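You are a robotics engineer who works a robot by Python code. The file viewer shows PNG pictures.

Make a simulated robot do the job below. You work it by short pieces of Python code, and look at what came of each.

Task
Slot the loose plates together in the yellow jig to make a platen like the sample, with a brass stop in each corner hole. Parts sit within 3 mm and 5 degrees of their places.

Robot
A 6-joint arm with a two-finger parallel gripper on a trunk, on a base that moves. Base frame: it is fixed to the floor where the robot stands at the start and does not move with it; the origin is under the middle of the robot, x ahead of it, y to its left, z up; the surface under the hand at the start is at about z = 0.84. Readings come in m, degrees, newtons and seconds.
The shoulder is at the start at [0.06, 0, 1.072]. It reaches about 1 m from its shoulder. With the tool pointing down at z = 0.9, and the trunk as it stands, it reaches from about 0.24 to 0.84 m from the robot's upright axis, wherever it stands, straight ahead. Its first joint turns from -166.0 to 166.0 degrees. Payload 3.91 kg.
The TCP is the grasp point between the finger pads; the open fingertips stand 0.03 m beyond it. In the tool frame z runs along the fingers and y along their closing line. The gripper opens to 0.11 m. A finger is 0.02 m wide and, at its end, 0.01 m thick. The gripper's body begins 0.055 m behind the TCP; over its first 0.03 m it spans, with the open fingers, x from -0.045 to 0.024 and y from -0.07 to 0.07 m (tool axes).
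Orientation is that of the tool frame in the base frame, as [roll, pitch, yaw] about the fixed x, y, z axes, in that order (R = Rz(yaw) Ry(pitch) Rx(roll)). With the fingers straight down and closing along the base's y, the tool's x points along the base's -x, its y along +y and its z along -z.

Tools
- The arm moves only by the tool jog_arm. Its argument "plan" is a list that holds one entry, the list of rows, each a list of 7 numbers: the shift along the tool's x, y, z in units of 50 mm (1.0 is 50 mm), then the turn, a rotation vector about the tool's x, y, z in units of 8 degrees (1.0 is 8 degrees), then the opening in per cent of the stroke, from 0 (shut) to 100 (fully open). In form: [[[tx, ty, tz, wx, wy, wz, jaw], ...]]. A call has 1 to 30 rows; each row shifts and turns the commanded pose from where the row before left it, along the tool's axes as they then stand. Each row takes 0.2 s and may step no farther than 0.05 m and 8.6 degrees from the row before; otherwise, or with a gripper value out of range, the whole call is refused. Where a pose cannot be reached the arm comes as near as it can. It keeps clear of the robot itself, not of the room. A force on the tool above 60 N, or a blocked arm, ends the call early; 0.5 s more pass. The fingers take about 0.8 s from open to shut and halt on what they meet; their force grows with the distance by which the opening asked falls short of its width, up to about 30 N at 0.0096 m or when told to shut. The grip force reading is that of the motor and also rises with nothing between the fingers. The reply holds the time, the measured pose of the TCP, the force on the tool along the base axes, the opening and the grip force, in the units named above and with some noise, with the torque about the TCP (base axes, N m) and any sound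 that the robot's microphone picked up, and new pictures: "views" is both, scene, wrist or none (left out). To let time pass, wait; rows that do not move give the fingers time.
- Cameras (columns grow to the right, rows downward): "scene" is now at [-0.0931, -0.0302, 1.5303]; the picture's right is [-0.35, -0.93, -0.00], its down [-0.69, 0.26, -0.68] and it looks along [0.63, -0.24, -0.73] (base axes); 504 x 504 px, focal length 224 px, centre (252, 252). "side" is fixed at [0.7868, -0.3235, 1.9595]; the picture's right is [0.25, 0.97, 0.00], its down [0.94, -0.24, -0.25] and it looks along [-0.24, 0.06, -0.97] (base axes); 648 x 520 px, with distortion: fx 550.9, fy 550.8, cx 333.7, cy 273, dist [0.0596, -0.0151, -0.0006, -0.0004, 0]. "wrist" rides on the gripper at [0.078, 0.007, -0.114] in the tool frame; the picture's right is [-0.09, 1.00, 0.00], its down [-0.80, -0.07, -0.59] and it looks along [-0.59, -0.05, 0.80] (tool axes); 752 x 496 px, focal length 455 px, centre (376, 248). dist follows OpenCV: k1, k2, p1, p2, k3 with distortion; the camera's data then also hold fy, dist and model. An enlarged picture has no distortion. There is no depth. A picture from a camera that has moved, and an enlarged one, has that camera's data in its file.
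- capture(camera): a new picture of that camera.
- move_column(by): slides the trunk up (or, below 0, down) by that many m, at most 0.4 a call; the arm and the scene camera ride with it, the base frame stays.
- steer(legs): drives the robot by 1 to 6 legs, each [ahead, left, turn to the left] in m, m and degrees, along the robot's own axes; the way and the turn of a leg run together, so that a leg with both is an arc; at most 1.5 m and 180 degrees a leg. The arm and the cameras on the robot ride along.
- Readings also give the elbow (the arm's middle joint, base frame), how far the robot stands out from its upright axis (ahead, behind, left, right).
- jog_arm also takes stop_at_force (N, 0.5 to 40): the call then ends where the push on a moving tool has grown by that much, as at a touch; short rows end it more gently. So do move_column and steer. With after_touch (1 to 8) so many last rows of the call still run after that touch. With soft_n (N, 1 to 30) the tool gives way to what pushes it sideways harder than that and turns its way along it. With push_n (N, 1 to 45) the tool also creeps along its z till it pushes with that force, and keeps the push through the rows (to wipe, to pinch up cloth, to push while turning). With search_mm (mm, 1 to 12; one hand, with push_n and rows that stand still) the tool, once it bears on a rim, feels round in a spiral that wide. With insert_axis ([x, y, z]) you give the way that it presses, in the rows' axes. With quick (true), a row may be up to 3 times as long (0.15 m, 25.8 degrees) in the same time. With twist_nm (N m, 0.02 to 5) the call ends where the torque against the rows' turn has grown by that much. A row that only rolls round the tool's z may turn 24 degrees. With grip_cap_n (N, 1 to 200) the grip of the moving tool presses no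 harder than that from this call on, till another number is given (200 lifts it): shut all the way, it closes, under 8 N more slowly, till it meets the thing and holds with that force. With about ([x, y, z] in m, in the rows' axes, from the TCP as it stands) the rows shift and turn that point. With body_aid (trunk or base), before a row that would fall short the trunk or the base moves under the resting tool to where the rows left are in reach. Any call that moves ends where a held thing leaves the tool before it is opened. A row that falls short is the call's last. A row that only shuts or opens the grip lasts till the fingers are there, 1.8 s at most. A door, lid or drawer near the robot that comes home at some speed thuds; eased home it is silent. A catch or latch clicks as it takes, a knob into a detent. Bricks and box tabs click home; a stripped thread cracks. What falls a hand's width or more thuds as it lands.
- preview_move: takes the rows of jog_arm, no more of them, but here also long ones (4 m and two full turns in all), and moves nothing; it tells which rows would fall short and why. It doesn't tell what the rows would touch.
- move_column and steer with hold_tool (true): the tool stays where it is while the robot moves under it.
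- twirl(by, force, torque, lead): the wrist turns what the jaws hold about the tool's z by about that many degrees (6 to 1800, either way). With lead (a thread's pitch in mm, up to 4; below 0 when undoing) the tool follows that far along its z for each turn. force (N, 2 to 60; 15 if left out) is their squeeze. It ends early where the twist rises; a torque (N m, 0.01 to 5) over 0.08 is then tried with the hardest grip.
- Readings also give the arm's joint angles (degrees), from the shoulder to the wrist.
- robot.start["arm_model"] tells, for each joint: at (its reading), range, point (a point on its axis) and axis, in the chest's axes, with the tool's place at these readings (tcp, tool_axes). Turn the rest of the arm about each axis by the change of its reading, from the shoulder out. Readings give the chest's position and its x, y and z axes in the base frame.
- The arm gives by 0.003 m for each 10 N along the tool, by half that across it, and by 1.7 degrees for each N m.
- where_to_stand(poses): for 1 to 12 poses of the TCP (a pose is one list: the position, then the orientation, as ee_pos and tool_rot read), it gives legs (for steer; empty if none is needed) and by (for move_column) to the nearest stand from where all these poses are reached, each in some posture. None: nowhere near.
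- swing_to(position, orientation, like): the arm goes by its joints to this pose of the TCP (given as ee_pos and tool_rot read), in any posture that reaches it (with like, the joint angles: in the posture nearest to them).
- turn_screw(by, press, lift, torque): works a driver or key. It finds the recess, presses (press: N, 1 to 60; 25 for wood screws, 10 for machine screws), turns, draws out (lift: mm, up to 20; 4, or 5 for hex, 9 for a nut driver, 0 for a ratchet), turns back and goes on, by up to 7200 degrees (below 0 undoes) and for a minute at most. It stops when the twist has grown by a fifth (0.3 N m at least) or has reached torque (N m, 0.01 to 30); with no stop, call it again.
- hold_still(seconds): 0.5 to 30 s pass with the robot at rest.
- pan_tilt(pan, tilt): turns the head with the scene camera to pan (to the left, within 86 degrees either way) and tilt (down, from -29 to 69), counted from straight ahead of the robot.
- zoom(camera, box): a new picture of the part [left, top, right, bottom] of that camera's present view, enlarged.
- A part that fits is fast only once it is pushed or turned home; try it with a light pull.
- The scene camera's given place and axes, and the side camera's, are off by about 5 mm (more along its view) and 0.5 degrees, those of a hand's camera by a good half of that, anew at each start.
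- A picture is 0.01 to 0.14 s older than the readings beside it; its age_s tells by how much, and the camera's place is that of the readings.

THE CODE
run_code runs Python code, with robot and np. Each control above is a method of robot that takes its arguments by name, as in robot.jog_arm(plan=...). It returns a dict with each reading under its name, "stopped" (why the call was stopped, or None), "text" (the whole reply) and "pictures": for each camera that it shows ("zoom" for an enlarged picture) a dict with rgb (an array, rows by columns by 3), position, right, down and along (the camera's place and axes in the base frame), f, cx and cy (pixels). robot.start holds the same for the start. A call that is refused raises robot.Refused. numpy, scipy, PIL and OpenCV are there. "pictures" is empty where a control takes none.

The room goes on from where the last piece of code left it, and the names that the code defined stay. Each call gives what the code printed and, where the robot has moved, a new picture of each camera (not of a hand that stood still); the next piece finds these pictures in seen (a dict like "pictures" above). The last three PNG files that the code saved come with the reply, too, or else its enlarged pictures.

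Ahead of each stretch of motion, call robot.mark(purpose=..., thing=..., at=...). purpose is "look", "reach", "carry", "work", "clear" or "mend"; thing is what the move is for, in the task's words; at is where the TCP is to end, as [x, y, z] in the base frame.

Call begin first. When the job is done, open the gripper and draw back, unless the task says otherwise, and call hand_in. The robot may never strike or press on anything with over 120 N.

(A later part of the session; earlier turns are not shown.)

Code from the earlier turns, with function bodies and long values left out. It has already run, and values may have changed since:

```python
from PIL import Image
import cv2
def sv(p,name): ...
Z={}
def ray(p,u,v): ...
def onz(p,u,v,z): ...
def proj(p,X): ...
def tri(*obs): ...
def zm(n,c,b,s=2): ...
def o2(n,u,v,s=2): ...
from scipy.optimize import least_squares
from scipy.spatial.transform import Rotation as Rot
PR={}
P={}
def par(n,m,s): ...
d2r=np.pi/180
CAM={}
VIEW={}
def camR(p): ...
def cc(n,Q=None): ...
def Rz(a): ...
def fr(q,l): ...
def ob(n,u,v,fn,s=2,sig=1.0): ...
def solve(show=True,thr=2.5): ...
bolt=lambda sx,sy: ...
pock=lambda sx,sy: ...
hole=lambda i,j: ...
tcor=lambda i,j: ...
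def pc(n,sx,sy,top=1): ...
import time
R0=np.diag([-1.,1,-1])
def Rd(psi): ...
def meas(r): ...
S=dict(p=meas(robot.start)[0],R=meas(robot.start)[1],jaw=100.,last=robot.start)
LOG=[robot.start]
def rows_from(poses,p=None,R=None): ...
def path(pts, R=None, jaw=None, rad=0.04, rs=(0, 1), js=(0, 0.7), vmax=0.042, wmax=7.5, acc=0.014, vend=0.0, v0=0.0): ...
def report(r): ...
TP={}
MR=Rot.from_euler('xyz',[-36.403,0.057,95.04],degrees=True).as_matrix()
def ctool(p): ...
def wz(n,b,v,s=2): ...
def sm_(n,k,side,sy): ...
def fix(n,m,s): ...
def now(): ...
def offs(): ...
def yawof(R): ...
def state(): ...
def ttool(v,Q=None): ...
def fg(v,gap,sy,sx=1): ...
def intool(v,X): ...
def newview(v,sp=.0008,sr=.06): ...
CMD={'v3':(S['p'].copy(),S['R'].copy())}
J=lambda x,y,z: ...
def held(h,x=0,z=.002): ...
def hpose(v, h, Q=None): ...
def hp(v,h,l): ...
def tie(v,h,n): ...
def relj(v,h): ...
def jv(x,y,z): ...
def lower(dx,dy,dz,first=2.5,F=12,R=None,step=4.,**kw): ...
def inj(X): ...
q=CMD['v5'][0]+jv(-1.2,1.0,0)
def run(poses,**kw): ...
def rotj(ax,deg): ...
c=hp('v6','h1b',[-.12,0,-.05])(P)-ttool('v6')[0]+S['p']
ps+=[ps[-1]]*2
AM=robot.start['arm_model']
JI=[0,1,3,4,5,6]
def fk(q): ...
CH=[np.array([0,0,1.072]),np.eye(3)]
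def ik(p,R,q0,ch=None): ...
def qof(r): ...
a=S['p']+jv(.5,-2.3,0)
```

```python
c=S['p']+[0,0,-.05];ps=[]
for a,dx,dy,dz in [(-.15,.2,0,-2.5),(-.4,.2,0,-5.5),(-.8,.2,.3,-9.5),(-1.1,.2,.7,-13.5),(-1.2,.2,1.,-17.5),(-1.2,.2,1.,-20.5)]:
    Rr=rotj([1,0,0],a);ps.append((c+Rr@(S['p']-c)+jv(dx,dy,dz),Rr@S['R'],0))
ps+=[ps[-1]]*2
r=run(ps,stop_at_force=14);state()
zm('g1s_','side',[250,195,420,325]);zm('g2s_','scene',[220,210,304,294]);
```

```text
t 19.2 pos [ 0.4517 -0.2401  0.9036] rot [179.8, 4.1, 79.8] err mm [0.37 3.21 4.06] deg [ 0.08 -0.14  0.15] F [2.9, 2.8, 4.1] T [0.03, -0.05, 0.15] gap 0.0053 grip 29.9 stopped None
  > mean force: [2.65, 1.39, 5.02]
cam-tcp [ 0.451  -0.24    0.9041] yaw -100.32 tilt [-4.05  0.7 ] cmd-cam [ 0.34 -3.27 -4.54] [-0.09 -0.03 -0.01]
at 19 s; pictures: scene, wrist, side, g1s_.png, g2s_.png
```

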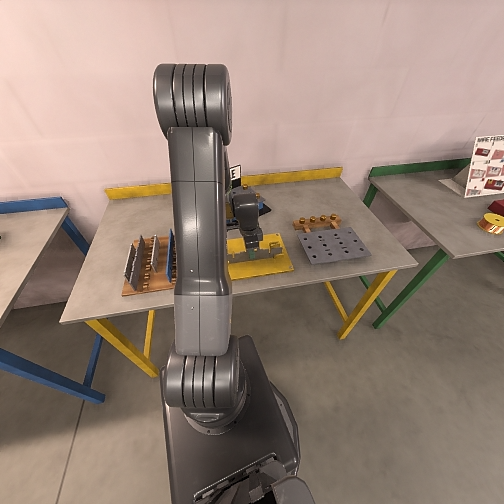

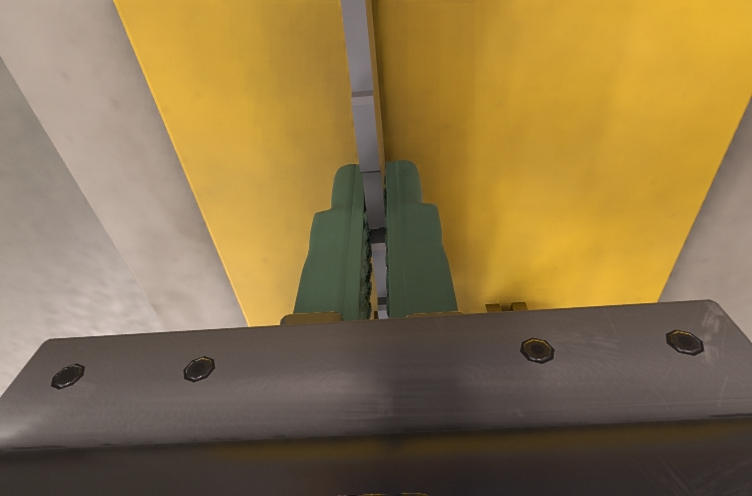

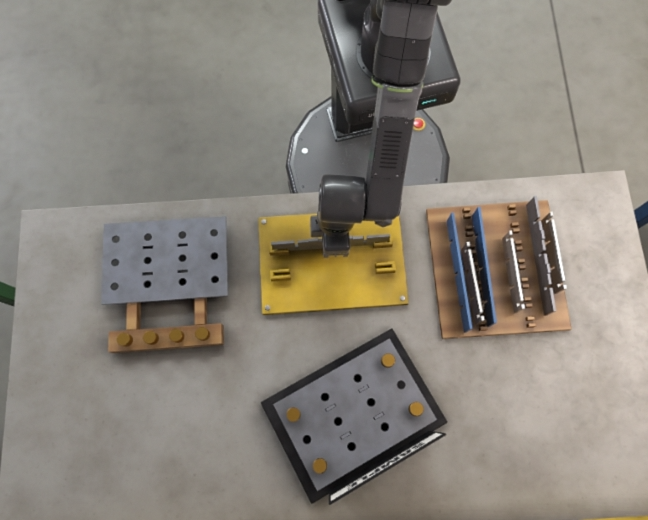

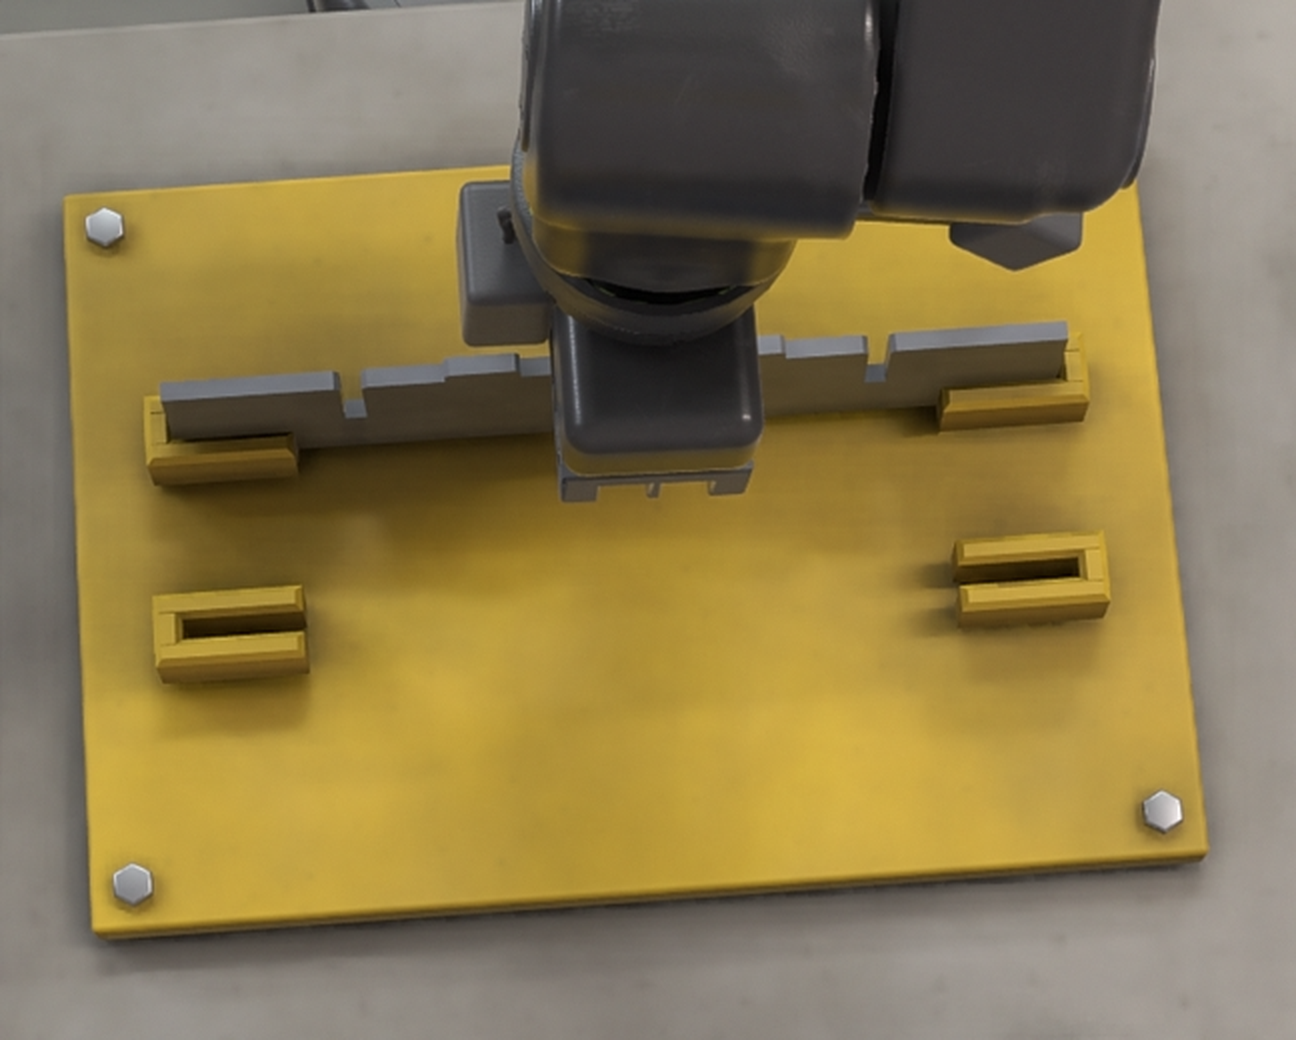

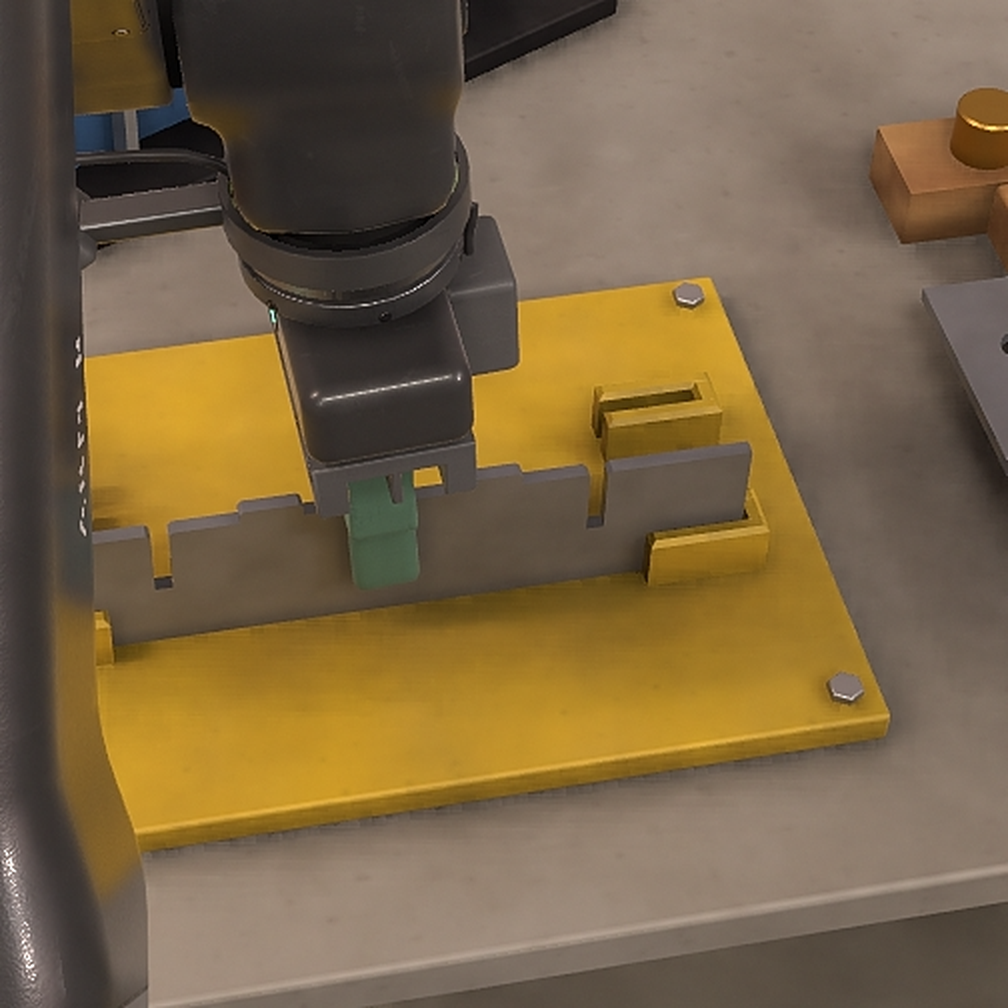

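```python
def mk(purpose,thing,at): robot.mark(purpose=purpose,thing=thing,at=[float(x) for x in at])
JO=14/1.1
mk('clear','first grey plate',S['p']+[0,0,.002])
q=S['p']+[0,0,.002]
r=run([(q,S['R'],JO),(q,S['R'],JO)])
BIAS=np.array([0,-.0012,0])
g=np.array([P['g2'][0],P['g2'][1],P['ptop'][0]+.002])
mk('reach','second grey plate',g)
ps=path([S['p']+[0,0,.08],g+BIAS+[0,0,.085],g+BIAS+[0,0,.042]],Rd(P['g2'][2]),rad=[.035,.03],rs=(.1,.9))
r=run(ps);state()
wz('h1v',[220,0,560,320],'v8');
# tab geometry
p,R=hpose('v3','h1');C=cc('c1')
for uv in [(664,251),(664,264),(666,287),(688,501)]:
    o,d=ray(C,(uv[0]+.5)/2-.5,(uv[1]+.5)/2-.5);o=R.T@(o-p);d=R.T@d
    print([np.round((o+d*(z-o[2])/d[2])*1e3,2) for z in (0,.003,.0045,.005)])
```

```text
t 20.0 pos [ 0.4495 -0.2396  0.9024] rot [179.8, 4.0, 79.7] err mm [-1.83  3.71  0.86] deg [ 0.18 -0.15  0.05] F [-0.2, 0.6, 0.4] T [0.0, -0.01, -0.03] gap 0.0139 grip 0.1 stopped None
t 24.9 pos [0.5823 0.1636 0.9435] rot [-179.8, -0.1, 169.1] err mm [0.13 0.39 0.1 ] deg [-0.18  0.14 -0.08] F [0.2, -0.8, 0.6] T [0.02, 0.01, 0.01] gap 0.0139 grip 0.1 stopped None
cam-tcp [0.5815 0.1641 0.9435] yaw -10.8 tilt [-0.19  0.14] cmd-cam [ 0.64 -0.91 -0.09] [ 0.19 -0.14 -0.02]
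[array([-45.02,  -0.07,   0.  ]), array([-45.85,   0.12,   3.  ]), array([-46.26,   0.21,   4.5 ]), array([-46.4 ,   0.24,   5.  ])]
[array([-44.04,  -0.17,   0.  ]), array([-44.9 ,   0.01,   3.  ]), array([-45.32,   0.1 ,   4.5 ]), array([-45.47,   0.13,   5.  ])]
[array([-42.27,  -0.21,   0.  ]), array([-43.18,  -0.02,   3.  ]), array([-43.63,   0.07,   4.5 ]), array([-43.78,   0.1 ,   5.  ])]
[array([-24.05,  -0.28,   0.  ]), array([-25.45,  -0.1 ,   3.  ]), array([-26.14,  -0.  ,   4.5 ]), array([-26.37,   0.03,   5.  ])]
at 25 s; pictures: scene, wrist, side, h1v.png
```

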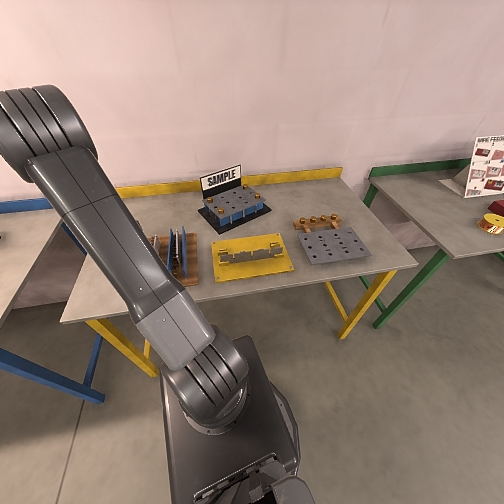

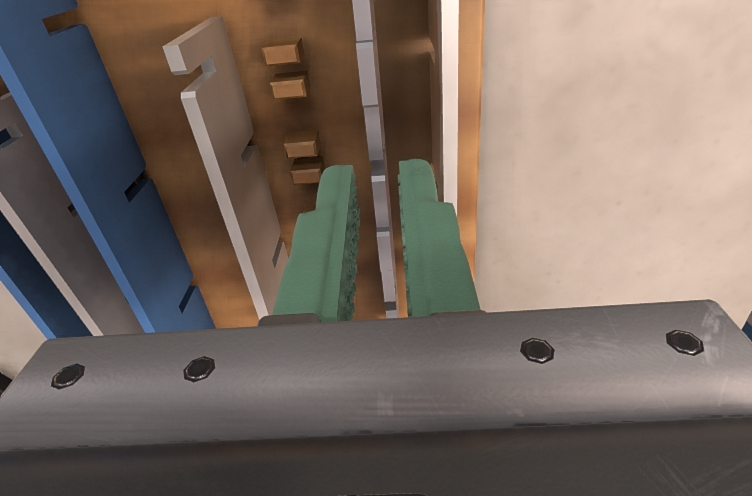

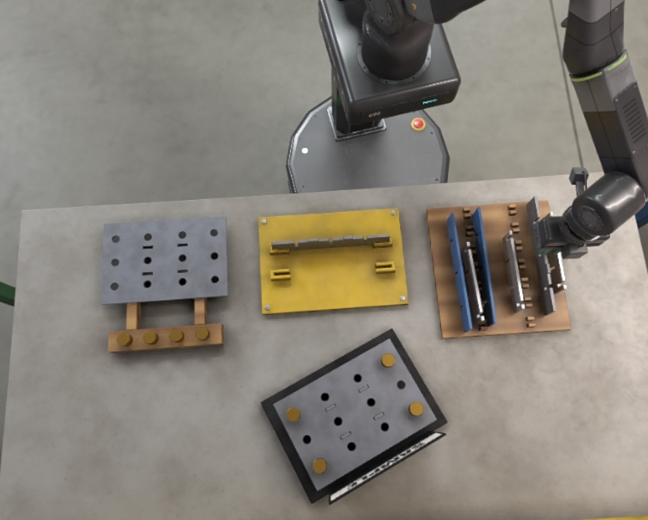

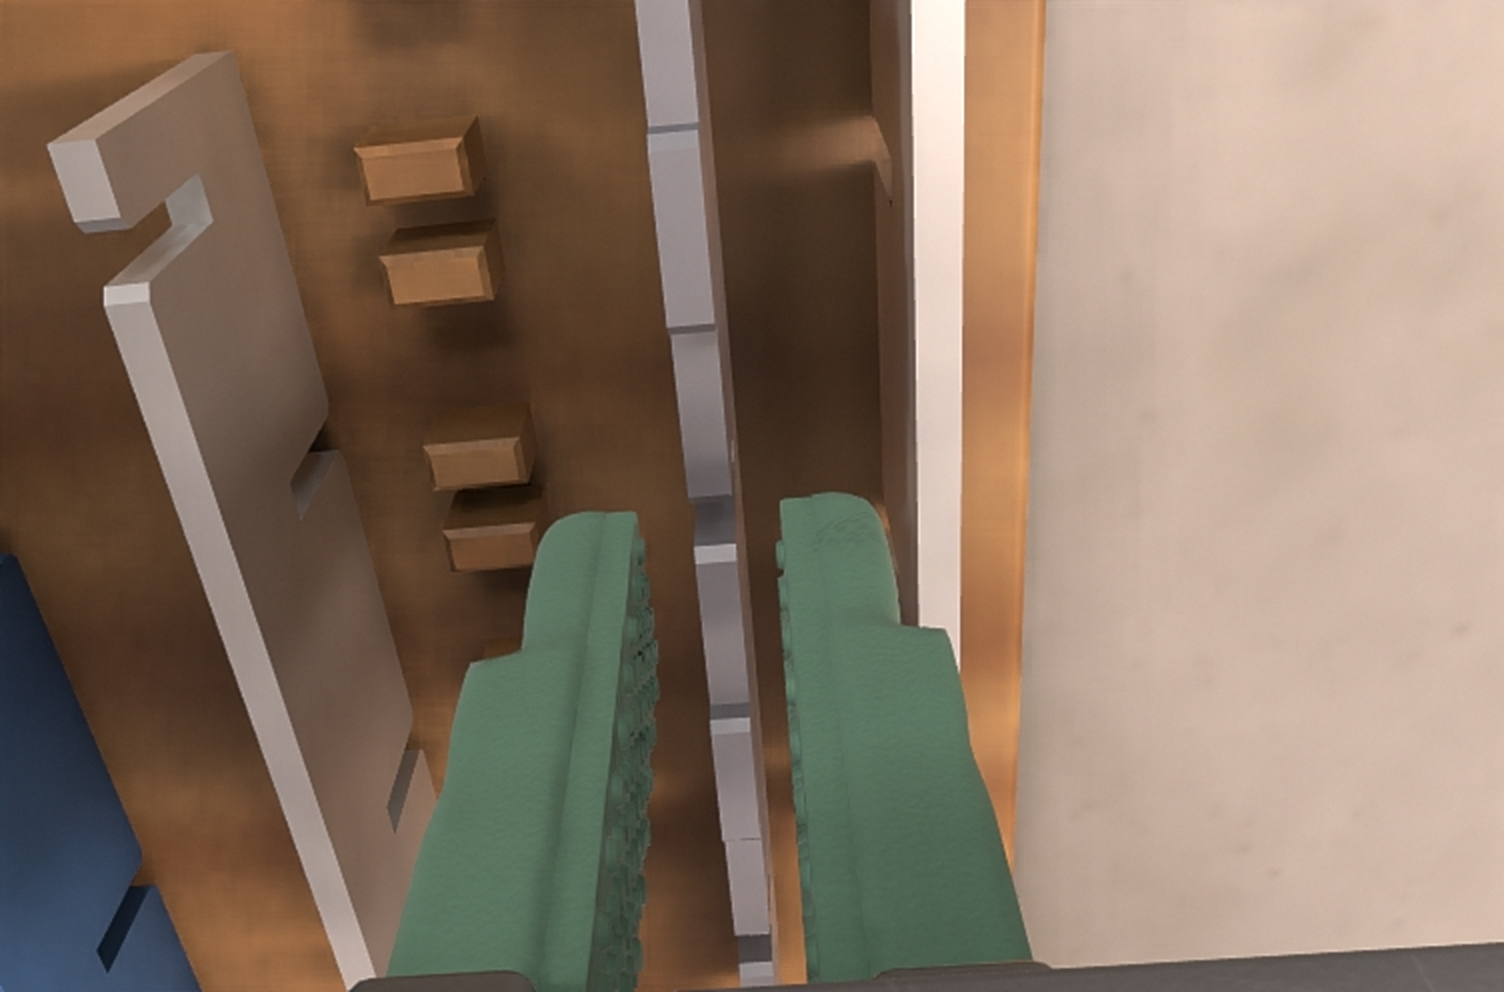

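```python
from scipy.ndimage import gaussian_filter, map_coordinates
SW=2.78;CHF=1.5;SDP=25.2
def plate_model(kind):
    L=80 if kind=='w' else 120
    ups={'g':[-70,0,70],'w':[-68,68],'b':[]}[kind];dns={'g':[],'w':[-28,28],'b':[-70,0,70]}[kind];tabs=[-35,35] if kind=='g' else []
    pts=[(-L,0)]
    for c in sorted(ups+tabs):
        if c in ups: pts+=[(c-SW-CHF,0),(c-SW,-CHF),(c-SW,-SDP),(c+SW,-SDP),(c+SW,-CHF),(c+SW+CHF,0)]
        else: pts+=[(c-10,0),(c-10,3.3),(c-8.8,4.5),(c+8.8,4.5),(c+10,3.3),(c+10,0)]
    pts+=[(L,0),(L,-50)]
    for c in sorted(dns)[::-1]: pts+=[(c+SW+CHF,-50),(c+SW,-50+CHF),(c+SW,-50+SDP),(c-SW,-50+SDP),(c-SW,-50+CHF),(c-SW-CHF,-50)]
    pts+=[(-L,-50)];E=[]
    for a,b in zip(pts,pts[1:]+pts[:1]):
        for y in (-2.5,2.5): E.append([(a[0],y,a[1]),(b[0],y,b[1])])
        E.append([(a[0],-2.5,a[1]),(a[0],2.5,a[1])])
    Bx=[]
    for cs,z0,z1 in [(ups,-SDP,-CHF),(dns,-50+CHF,-50+SDP)]:
        xs=[-L]+[x for c in cs for x in (c-SW,c+SW)]+[L]
        Bx+=[[(a,-2.5,z0),(b,2.5,z1)] for a,b in zip(xs[::2],xs[1::2])]
    for cs,z0,z1 in [(ups,-2*CHF,0),(dns,-50,-50+2*CHF)]:
        xs=[-L]+[x for c in cs for x in (c-SW-CHF,c+SW+CHF)]+[L]
        Bx+=[[(a,-2.5,z0),(b,2.5,z1)] for a,b in zip(xs[::2],xs[1::2])]
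    Bx+=[[(c-8.8,-2.5,-1),(c+8.8,2.5,4.5)] for c in tabs]
    return mkmodel(E,Bx)
def mkmodel(E,Bx,step=4.):
    X=[];T=[]
    for a,b in np.array(E,float):
        l=np.linalg.norm(b-a)
        if l<3: continue
        n=max(3,int(l/step)) if l<30 else int(l/step/1.5)+2
        for t in (np.arange(n)+.5)/n*.8+.1: X.append(a+t*(b-a));T.append((b-a)/l)
    return dict(X=np.array(X).reshape(-1,3)*1e-3,T=np.array(T).reshape(-1,3),B=np.array(Bx,float)*1e-3)
MOD={k:plate_model(k) for k in 'gwb'}
def hand_model(gap):
    g=gap*500
    return mkmodel(np.zeros((0,2,3)),[[(-11,g-.3,-56),(11,g+16,31)],[(-11,-g-16,-56),(11,-g+.3,31)],[(-12,g,-60),(12,g+17,-45)],[(-12,-g-17,-60),(12,-g,-45)],[(-26,-60,-115),(26,60,-52)],[(-49,-24,-115),(0,24,-52)],[(-52,-52,-280),(52,52,-116)]])
CAMBOX=mkmodel(np.zeros((0,2,3)),[[(30,-22,-165),(115,35,-95)]])
def occluded(o,X,objs):
    occ=np.zeros(len(X),bool)
    for m,(p,R) in objs:
        if not len(m['B']): continue
        a=(o-p)@R;d=(X-p)@R-a;d=np.where(np.abs(d)<1e-12,1e-12,d)
        lo=m['B'][:,0]+5e-5;hi=m['B'][:,1]-5e-5
        t1=(lo[None]-a)/d[:,None];t2=(hi[None]-a)/d[:,None]
        tn=np.minimum(t1,t2).max(2);tf=np.maximum(t1,t2).min(2)
        occ|=((tn<tf)&(tn<1)&(tn>0)).any(1)
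    return occ
def grads(n):
    p=Z[n]
    if '_g' not in p:
        I=np.log(p['rgb'].astype(float)+12)
        p['_g']=[np.stack([gaussian_filter(I[...,c],.9,order=o) for c in range(3)],-1) for o in ((0,1),(1,0))]
    return p['_g']
def gsamp(n,uv,N):
    gx,gy=grads(n);sh=uv.shape[:-1];c=[uv[...,1].ravel(),uv[...,0].ravel()];s=0
    for k in range(3):
        s=s+(map_coordinates(gx[...,k],c,order=1).reshape(sh)*N[...,0]+map_coordinates(gy[...,k],c,order=1).reshape(sh)*N[...,1])**2
    return np.sqrt(s/3)
def armboxes(r):
    el=np.array(r['elbow']);p,R=meas(r);w=p-R[:,2]*.205;sh=np.array(r['chest position'])+np.array(r['chest axes'][0])*.06;out=[]
    for a,b,rad in [(el,w,62),(sh,el,75)]:
        z=(b-a)/np.linalg.norm(b-a);x=np.cross([0,0,1],z);x/=np.linalg.norm(x)
        out.append((mkmodel(np.zeros((0,2,3)),[[(-rad,-rad,-40),(rad+(45 if rad==62 else 0),rad,np.linalg.norm(b-a)*1e3+40)]]),(a,np.stack([x,np.cross(z,x),z],1))))
    return out
def efit(pics,objs,free,v=None,gap=.005,coarse=None,rngs=(6,3,2,2),draw=None,extra=None,quiet=False):
    # objs: list of (model, pose function(Q)); free: parameter names
    def occs(n):
        o=[(m,f(P)) for m,f in objs]
        if v:
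            o.append((hand_model(gap),ttool(v)))
            if CAM[n]!='wrist': o+=[(CAMBOX,ttool(v))]+armboxes(S['last'])
        return o
    def world(Q,sel=None):
        Xs=[];Ts=[]
        for m,f in objs:
            p,R=f(Q);Xs.append(m['X']@R.T+p);Ts.append(m['T']@R.T)
        return np.vstack(Xs),np.vstack(Ts)
    def samples(n):
        X,T=world(P);C=cc(n);uv=proj(C,X);t=proj(C,X+T*1e-4)-uv;h,w=Z[n]['rgb'].shape[:2]
        ok=(uv[:,0]>8)&(uv[:,0]<w-8)&(uv[:,1]>8)&(uv[:,1]<h-8)&((X-C['position'])@C['along']>.02);i=np.where(ok)[0]
        i=i[~occluded(C['position'],X[i],occs(n))];t=t[i]/np.linalg.norm(t[i],axis=1)[:,None]
        return i,uv[i],np.stack([-t[:,1],t[:,0]],1)
    if coarse:
        name,dirs,rng=coarse;base=P[name].copy();SS={n:samples(n) for n in pics};best=(-1,None)
        import itertools
        for st,rr in ((.4e-3,rng),):
            for k in itertools.product(np.arange(-rr,rr+1e-9,st),repeat=len(dirs)):
                Q=dict(P);Q[name]=base+np.array(k)@np.array(dirs);X,_=world(Q)
                s=sum(np.minimum(gsamp(n,proj(cc(n,Q),X[SS[n][0]]),SS[n][2]),.04).sum() for n in pics)
                if s>best[0]: best=(s,Q[name])
        P[name]=best[1]
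    def un(x):
        Q=dict(P);i=0
        for n in free: k=len(PR[n][0]);Q[n]=PR[n][0]+PR[n][1]*x[i:i+k];i+=k
        return Q
    for rg in rngs:
        M={}
        for n in pics:
            i,uv,N=samples(n);ts=np.arange(-rg,rg+.01,.25)
            if not len(i): continue
            G=gsamp(n,uv[:,None]+ts[None,:,None]*N[:,None],np.repeat(N[:,None],len(ts),1))
            pk=np.zeros_like(G,bool);pk[:,1:-1]=(G[:,1:-1]>=G[:,:-2])&(G[:,1:-1]>G[:,2:])&(G[:,1:-1]>.014)
            k=(pk*np.minimum(G,.06)*np.exp(-.5*(ts/rg)**2)).argmax(1);ok=pk[np.arange(len(k)),k]
            M[n]=(i[ok],(uv+ts[k][:,None]*N)[ok],N[ok],len(i))
        def er(Q):
            X,_=world(Q);return {n:((proj(cc(n,Q),X[m[0]])-m[1])*m[2]).sum(1) for n,m in M.items()}
        def res(x):
            Q=un(x);e=np.concatenate(list(er(Q).values()));c=.25*rg
            return np.r_[np.sign(e)*c*np.sqrt(np.log1p((e/c)**2))/1.2,x,extra(Q) if extra else []]
        s=least_squares(res,np.concatenate([(P[n]-PR[n][0])/PR[n][1] for n in free]),method='lm');P.update(un(s.x))
    sd=np.sqrt(np.diag(np.linalg.inv(s.jac.T@s.jac)));i=0
    if not quiet:
        print('; '.join('%s %d/%d med %.2f px'%(n,len(e),M[n][3],np.median(np.abs(e))) for n,e in er(P).items() if len(e)))
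        for n in free: k=len(P[n]);print('  ',n,np.round(P[n]*1e3,2),'+-',np.round(sd[i:i+k]*PR[n][1]*1e3,2));i+=k
    for n in draw or []:
        im=cv2.resize(Z[n]['rgb'],None,fx=1.5,fy=1.5,interpolation=cv2.INTER_CUBIC);i,uv,N=samples(n)
        for u in uv: cv2.circle(im,tuple(int(round(((a+.5)*1.5-.5)*8)) for a in u),8,(255,0,0),-1,cv2.LINE_AA,3)
        Image.fromarray(im).save('fit_'+n+'.png')
def grab(n,c,b,v=None):
    p=robot.zoom(camera=c,box=[int(x) for x in b])['pictures']['zoom'];Z[n]=p;CAM[n]=c;VIEW.pop(n,None)
    if v:
        VIEW[n]=v
        if v not in P: newview(v) if c=='wrist' else newview(v,.001,.08)
        if c=='wrist': TP[v]=ctool(p)
    return n
rackpose=lambda n:(lambda Q:(fr(Q[n],[0,0,Q['ptop'][0]]),Rz(Q[n][2])))
RACK=['b1','w1','b2','w2','g2','w3']
def rackobjs(): return [(MOD[n[0]],rackpose(n)) for n in RACK]
TD=[np.r_[MR.T@[1,0,0],0,0,0],np.r_[MR.T@[0,1,0],0,0,0]]
grab('h2v','wrist',[0,0,500,330],'v8')
t=time.time();efit(['h1v','h2v'],rackobjs(),['v8'],'v8',.014,coarse=('v8',TD,.0024),draw=['h2v']);print(time.time()-t)
print(intool('v8',rackpose('g2')(P)[0])*1e3,(S['p']-ttool('v8')[0])*1e3)
# seated spine
par('jz',[P['ptop'][0]+.002],.002)
def jigpose(n,x,y,yaw):
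    if n not in P: par(n,[0]*6,[.0003,.0003,.00005,.5*d2r,.02*d2r,.1*d2r])
    def f(Q):
        R=Rz(Q['jig'][2]+yaw);return fr(Q['jig'],[x,y,Q['jz'][0]])+R@Q[n][:3],R@Rot.from_rotvec(Q[n][3:]).as_matrix()
    return f
JIG=[(MOD['g'],jigpose('G1',-.028,0,-np.pi/2))]
zm('k1','side',[262,215,402,300],1.5);CAM['k1']='side';zm('k2','scene',[208,215,298,299],2);CAM['k2']='scene';VIEW['k2']='s8';newview('s8',.001,.08)
```

```text
h1v 381/386 med 0.26 px; h2v 522/534 med 0.26 px
   v8 [ 0.92  0.02  0.52 -1.42  0.55 -0.07] +- [0.1  0.12 0.07 0.63 0.48 0.43]
0.8242518901824951
[-0.0196 -0.3935 43.7976] [-0.0971 -1.7354  0.204 ]
at 25 s; pictures: fit_h2v.png, k1.png, k2.png
```

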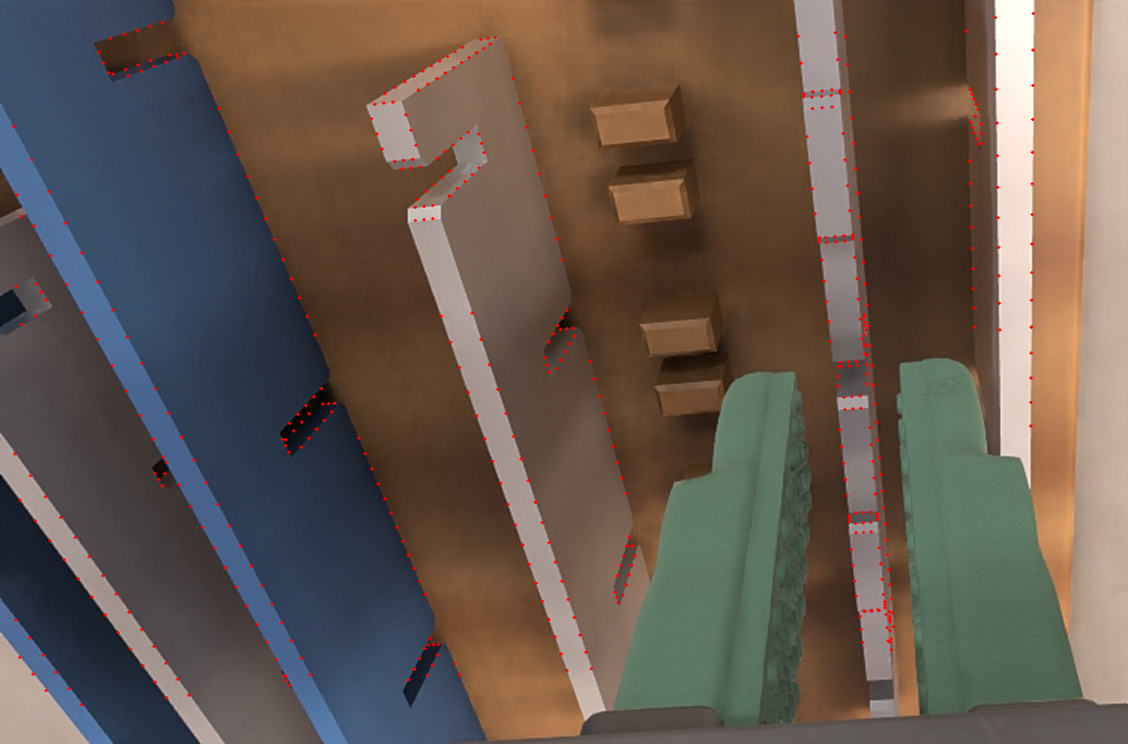

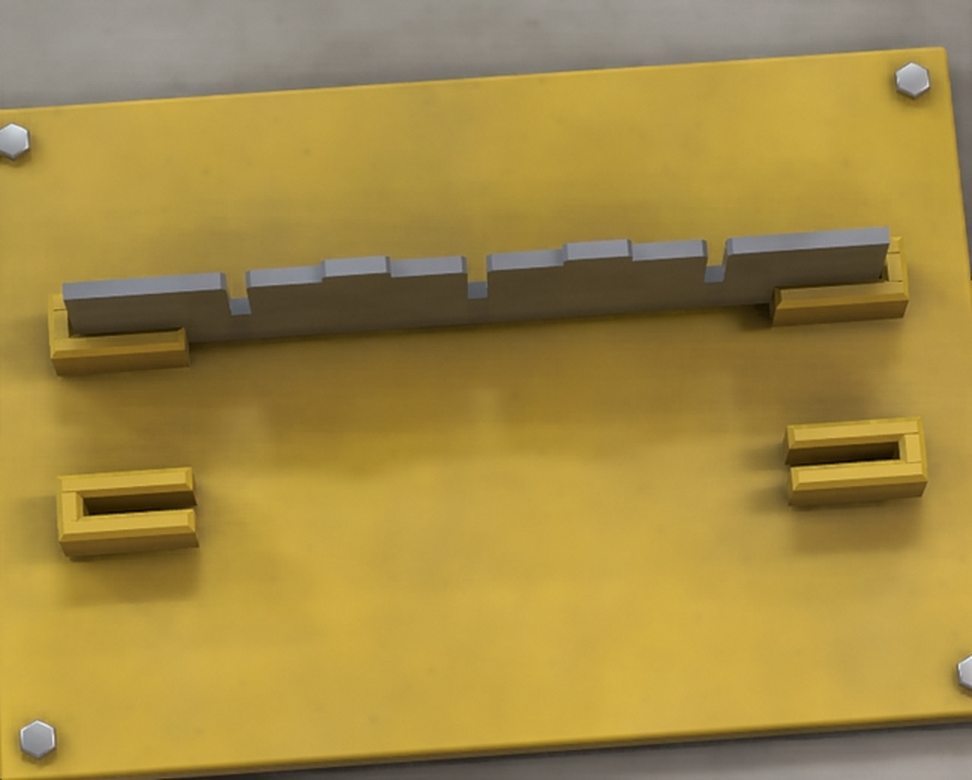

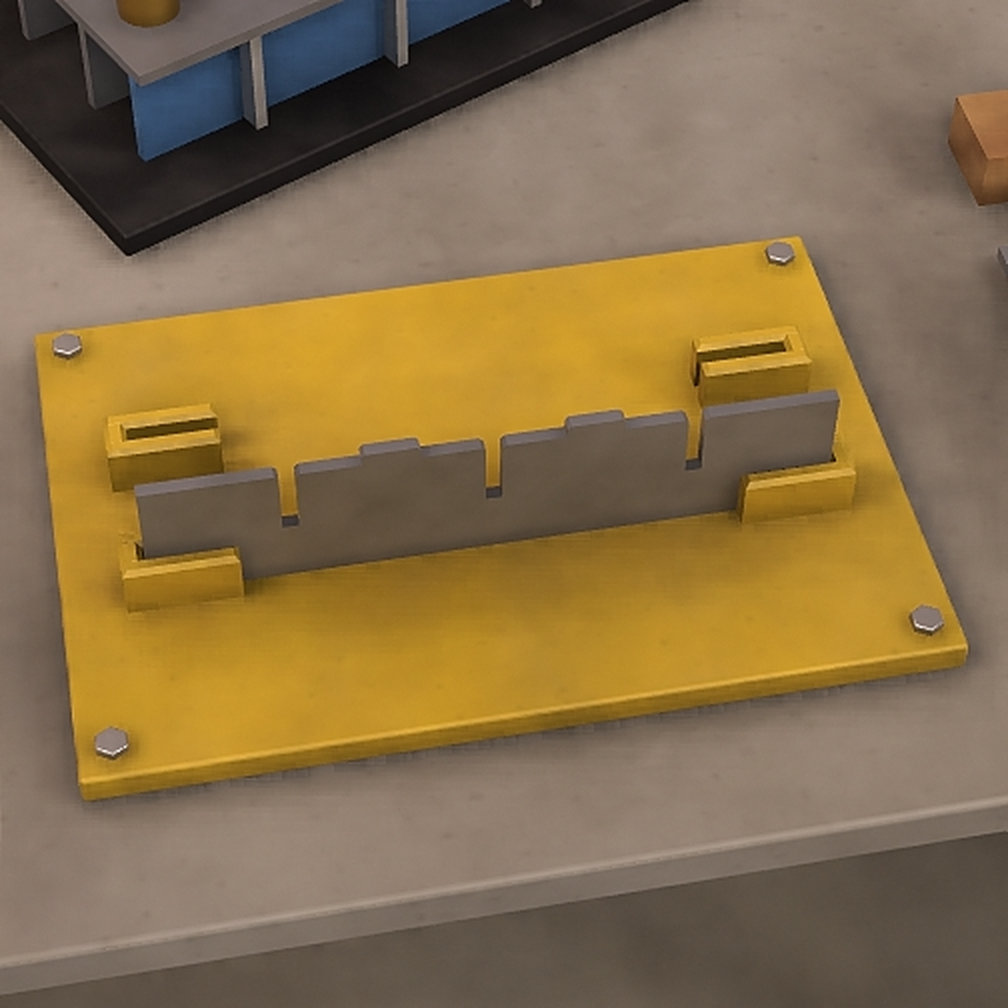

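```python
def jp(f,l):
    def g(Q):
        p,R=f(Q);return p+R@np.array(l)
    return g
G1=JIG[0][1]
for uv,s in [((926,618),(-1,-1)),((780,252),(1,-1)),((67,344),(1,1)),((112,741),(-1,1))]: ob('k2',*uv,bolt(*s),sig=.6)
for uv,l in [((839,398),[.12,-.0025,0]),((836,390),[.12,.0025,0]),((135,494),[-.12,-.0025,0]),((135,485),[-.12,.0025,0])]: ob('k2',*uv,jp(G1,l),sig=.6)
for uv,l in [((63,284),[.12,-.0025,0]),((63.5,299),[.12,.0025,0]),((888,227),[-.12,-.0025,0]),((889.5,242),[-.12,.0025,0])]: ob('k1',*uv,jp(G1,l),s=1.5,sig=.6)
n='h1v';ob(n,47,146,pc('w2',-1,-1));ob(n,94,139,pc('w2',-1,1));ob(n,233,51,pc('w2',-1,1,0));ob(n,97,219,sm_('w2',-1,-1,0));ob(n,127,302,sm_('w2',-1,1,0));ob(n,709,495,sm_('g2',0,-1,0));ob(n,716,561,sm_('g2',0,1,0));ob(n,751,934,sm_('g2',1,-1,0));ob(n,756,977,sm_('g2',1,1,0))
solve(['side','scene','wrist','jig','pock','ptop','jz','G1','v8'],4)
def jig_model():
    E=[];Bx=[[(-105,-150,-62),(105,150,-50)]]
    for sx in (-1,1):
        for sy in (-1,1):
            for s in (-1,1):
                x0,x1=sx*28+s*2.75,sx*28+s*10.75;y0,y1=sy*90,sy*128.25
                Bx.append([np.minimum([x0,y0,-50],[x1,y1,-31]),np.maximum([x0,y0,-50],[x1,y1,-32])])
                for x in (x0,x1):
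                    E+=[[(x,y0,-32),(x,y1 if x==x1 else sy*120,-32)],[(x,y0,-50),(x,y0,-32)]]
                E+=[[(x1,y0,-50),(x1,y1,-50)],[(x0,y0,-32),(x1,y0,-32)],[(x0,y0,-50),(x1,y0,-50)],[(x1,y1,-50),(x1,y1,-32)]]
                Bx.append([np.minimum([x0+2*s,y0+2*sy,-50],[x1-2*s,y1-2*sy,-30]),np.maximum([x0+2*s,y0+2*sy,-50],[x1-2*s,y1-2*sy,-30])])
            E.append([(sx*28-2.75,sy*120.25,-32),(sx*28+2.75,sy*120.25,-32)])
    return mkmodel(E,Bx,2.5)
JIG.insert(0,(jig_model(),lambda Q:(fr(Q['jig'],[0,0,Q['jz'][0]]),Rz(Q['jig'][2]))))
efit(['k1','k2'],JIG,['s8','G1'],rngs=(3,2,2),draw=['k2'])
NV=[9]
def look_rack(gap,tgt=None):
    v='v%d'%NV[0];NV[0]+=1
    grab('wa','wrist',[100,0,650,340],v);grab('wb','wrist',[240,0,540,200],v)
    efit(['wa','wb'],rackobjs(),[v],v,gap,coarse=(v,TD,.0028))
    print('cmd-true',np.round((S['p']-ttool(v)[0])*1e3,2),np.round(Rot.from_matrix(S['R']@ttool(v)[1].T).as_rotvec()/d2r,2))
    return v
r=run(path([S['p']+[0,0,-.042]],vmax=.02,acc=.008))
v=look_rack(.014);e=intool(v,rackpose('g2')(P)[0]);print('plate in tool',e*1e3)
assert abs(e[1])<.002
q=S['p']+S['R']@np.array([0,e[1] if abs(e[1])>.0006 else 0,0])
r=run(([(q,S['R'],S['jaw'])] if abs(e[1])>.0006 else [])+[(q,S['R'],0)])
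```

```text
rms 0.5546700757033358
side [0.13 2.69 1.65 5.76 1.83 2.49] +- [1.35 1.51 0.79 1.35 1.12 0.79]
scene [-2.28  1.45 16.97  0.96 11.27  2.48] +- [1.43 1.58 0.75 1.83 1.49 0.86]
wrist [-0.17 -1.4   5.63  3.56 -4.88 -1.79] +- [0.17 0.43 0.68 1.18 1.05 1.  ]
jig [ 478.56 -246.89 -179.16] +- [0.35 0.35 0.97]
pock [ 28.   120.17 869.37] +- [0.03 0.14 0.83]
ptop [899.3] +- [0.77]
v8 [ 0.85  0.22  0.28 -0.17  0.17  0.27] +- [0.38 0.4  0.43 0.99 1.   0.95]
jz [901.45] +- [0.8]
G1 [ 0.23 -0.1   0.   -0.5   0.05  0.05] +- [0.13 0.15 0.05 8.69 0.35 0.98]
k1 568/637 med 0.50 px; k2 552/571 med 0.46 px
   s8 [ 0.16  0.09 -0.36  0.16 -0.1   0.04] +- [0.73 0.74 0.61 0.85 0.84 0.73]
   G1 [ 0.39 -0.27 -0.01 -0.57 -0.01 -0.05] +- [0.05 0.07 0.05 2.28 0.34 0.79]
t 26.3 pos [0.5825 0.1647 0.9012] rot [-179.8, -0.1, 169.1] err mm [ 0.33  1.49 -0.2 ] deg [-0.18  0.14 -0.08] F [1.0, 0.4, -0.3] T [0.02, -0.02, 0.01] gap 0.0139 grip 0.1 stopped None
wa 287/294 med 0.26 px; wb 106/110 med 0.48 px
   v9 [-0.49 -0.27 -1.01 -0.35  1.   -1.73] +- [0.08 0.11 0.08 0.8  0.51 0.61]
cmd-true [ 0.15 -1.86 -0.81] [ 0.22 -0.03  0.02]
plate in tool [-0.1947 -0.7375  2.9085]
t 27.2 pos [0.5824 0.1647 0.9027] rot [-179.8, -0.1, 169.2] err mm [0.37 2.21 1.3 ] deg [-0.18  0.14  0.02] F [-0.3, 0.6, 0.3] T [0.04, -0.04, 0.02] gap 0.0051 grip 29.6 stopped None
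at 27 s; pictures: scene, wrist, side, fit_k2.png
```

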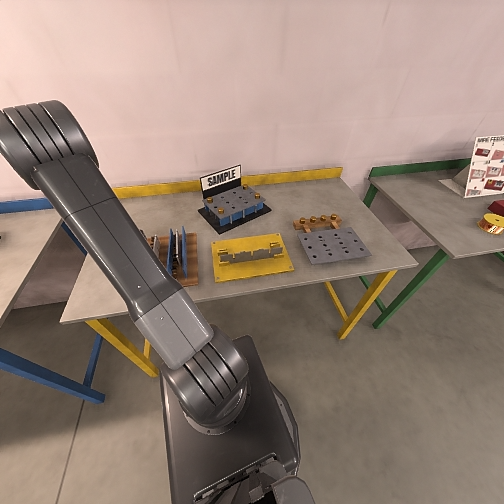

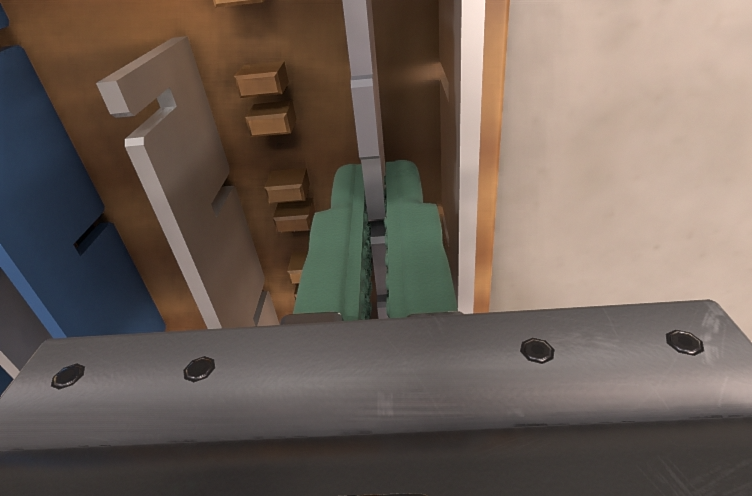

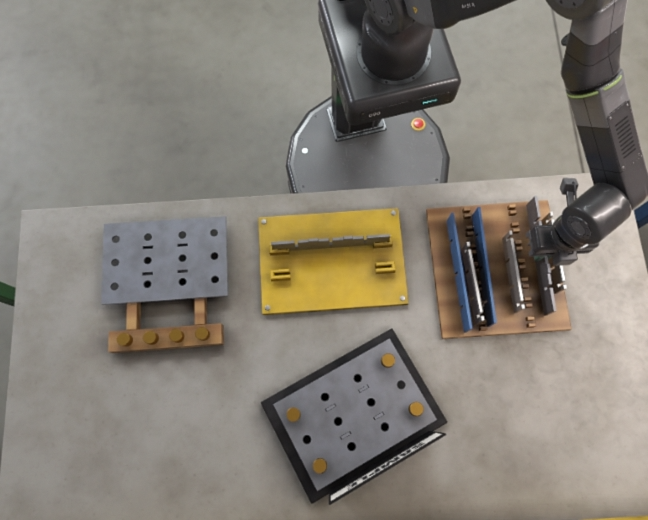

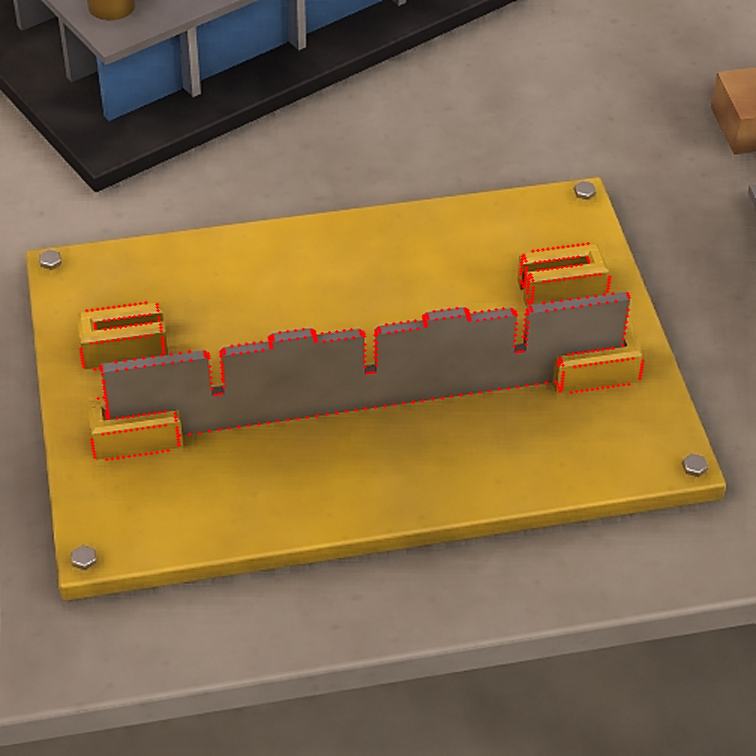

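```python
def take(n,h):
    # in-hand pose right after closing, plate still standing in the rack
    RACK.remove(n);v='v%d'%NV[0];NV[0]+=1
    grab('wa','wrist',[100,0,650,340],v);grab('wb','wrist',[240,0,540,200],v)
    p,R=rackpose(n)(P);c=proj(seen['side'],p)[0];grab('sa','side',[c[0]-70,c[1]-75,c[0]+70,c[1]+75])
    tp,tR=ttool(v);e=tR.T@(p-tp);a=Rot.from_matrix(tR.T@R@R0).as_rotvec()
    par(h,[e[0],0,e[2],0,a[1],0],[.003,.0001,.003,.05*d2r,.5*d2r,.05*d2r])
    def ex(Q):
        q,Rq=hpose(v,h,Q);d=R.T@(q-p);return [d[0]/1e-4,d[2]/1e-4,Rq[2,0]/3e-4]
    def hf(Q):
        q,Rq=hpose(v,h,Q);d=R.T@(q-p);return p+R@[0,d[1],0],R
    efit(['wa','wb'],rackobjs()+[(MOD[n[0]],hf)],[v],v,.0052,coarse=(v,TD,.0028),quiet=True)
    tp,tR=ttool(v);e=tR.T@(p-tp);P[h][[0,2]]=e[[0,2]]
    efit(['wa','wb','sa'],rackobjs()+[(MOD[n[0]],lambda Q:hpose(v,h,Q))],[v,h],v,.0052,rngs=(3,2),extra=ex)
    fix(h,P[h],[.0003,.0001,.0003,.05*d2r,.25*d2r,.05*d2r]);return v
def inj(X): return Rz(P['jig'][2]).T@(X-J(0,0,P['jz'][0]-.05))*1e3
def look_jig(h,kind,pts,draw=None,free=[],gap=.0052,rng=.0032):
    v='v%d'%NV[0];s='s%d'%NV[0];NV[0]+=1
    grab('wa','wrist',[100,0,650,340],v);grab('wb','wrist',[240,0,540,200],v);grab('sa','side',[255,200,410,318]);grab('ca','scene',[208,212,298,299],s)
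    objs=JIG+[(MOD[kind],lambda Q:hpose(v,h,Q))]
    efit(['wa','wb','sa','ca'],objs,[v,h,s]+free,v,gap,coarse=(v,TD,rng),rngs=(4,3,2,2),draw=draw)
    p,R=hpose(v,h);print('rpy in jig',np.round(Rot.from_matrix(Rz(P['jig'][2]).T@R).as_euler('xyz',degrees=True),2),'cmd-true',np.round((S['p']-ttool(v)[0])*1e3,2),np.round(Rot.from_matrix(S['R']@ttool(v)[1].T).as_rotvec()/d2r,2))
    out=np.array([inj(p+R@np.array(l)*1e-3) for l in pts])
    for l,o in zip(pts,out): print('  ',l,np.round(o,2))
    return v,out
def tool_for(h,p,R):
    Rt=R@R0@Rot.from_rotvec(P[h][3:]).as_matrix().T;return p-Rt@P[h][:3],Rt
v=take('g2','h2')
Rp=rotj([1,0,0],1.3)@Rz(P['jig'][2]-np.pi/2)
pb=J(.028,.0008,P['jz'][0]-.05+.0265)
tp,tR=tool_for('h2',pb+Rp@[0,0,.05],Rp)
tp=tp+[.0002,-.0014,.0004];tR=Rot.from_rotvec(np.array([-.07,-.2,0])*d2r).as_matrix()@tR
ps=path([S['p']+[0,0,.1],[tp[0],tp[1],1.005],tp],tR,rad=[.035,.03],rs=(.16,.87))
mk('carry','second grey plate',J(.028,0,.904))
r=run(ps)
v,o=look_jig('h2','g',[[120,0,-50],[-120,0,-50]],draw=['sa'])
```

```text
wa 264/266 med 0.26 px; wb 102/105 med 0.39 px; sa 981/1006 med 0.27 px
   v10 [-0.18 -1.19  0.07 -0.29  0.62  0.1 ] +- [0.11 0.13 0.08 0.82 0.65 0.69]
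   h2 [ 0.55 -0.02  2.9   0.01 -0.76  0.81] +- [0.05 0.03 0.11 0.67 0.87 0.63]
t 32.6 pos [ 0.5075 -0.2524  0.9321] rot [179.9, -1.6, 79.9] err mm [1.34 1.82 0.88] deg [0.3  0.06 0.12] F [0.6, 0.0, -4.3] T [0.02, 0.01, 0.01] gap 0.0051 grip 29.9 stopped None
wa 214/220 med 0.27 px; wb 68/70 med 0.46 px; sa 192/200 med 0.53 px; ca 404/412 med 0.26 px
   v11 [-0.84  1.16  0.43 -0.4  -0.52 -0.33] +- [0.18 0.18 0.18 0.96 0.85 0.77]
   h2 [ 0.55 -0.01  2.85 -0.2   0.36  1.06] +- [0.07 0.03 0.17 0.69 2.03 0.63]
   s11 [-0.01  0.06 -0.1  -0.    0.08  0.62] +- [0.74 0.75 0.86 0.86 0.86 1.1 ]
rpy in jig [  0.02   1.43 -89.84] cmd-true [-1.54 -3.08 -1.1 ] [-0.13 -0.18 -0.18]
   [120, 0, -50] [  29.78 -117.08   25.06]
   [-120, 0, -50] [ 29.1  122.85  31.05]
at 33 s; pictures: scene, wrist, side, fit_sa.png
```

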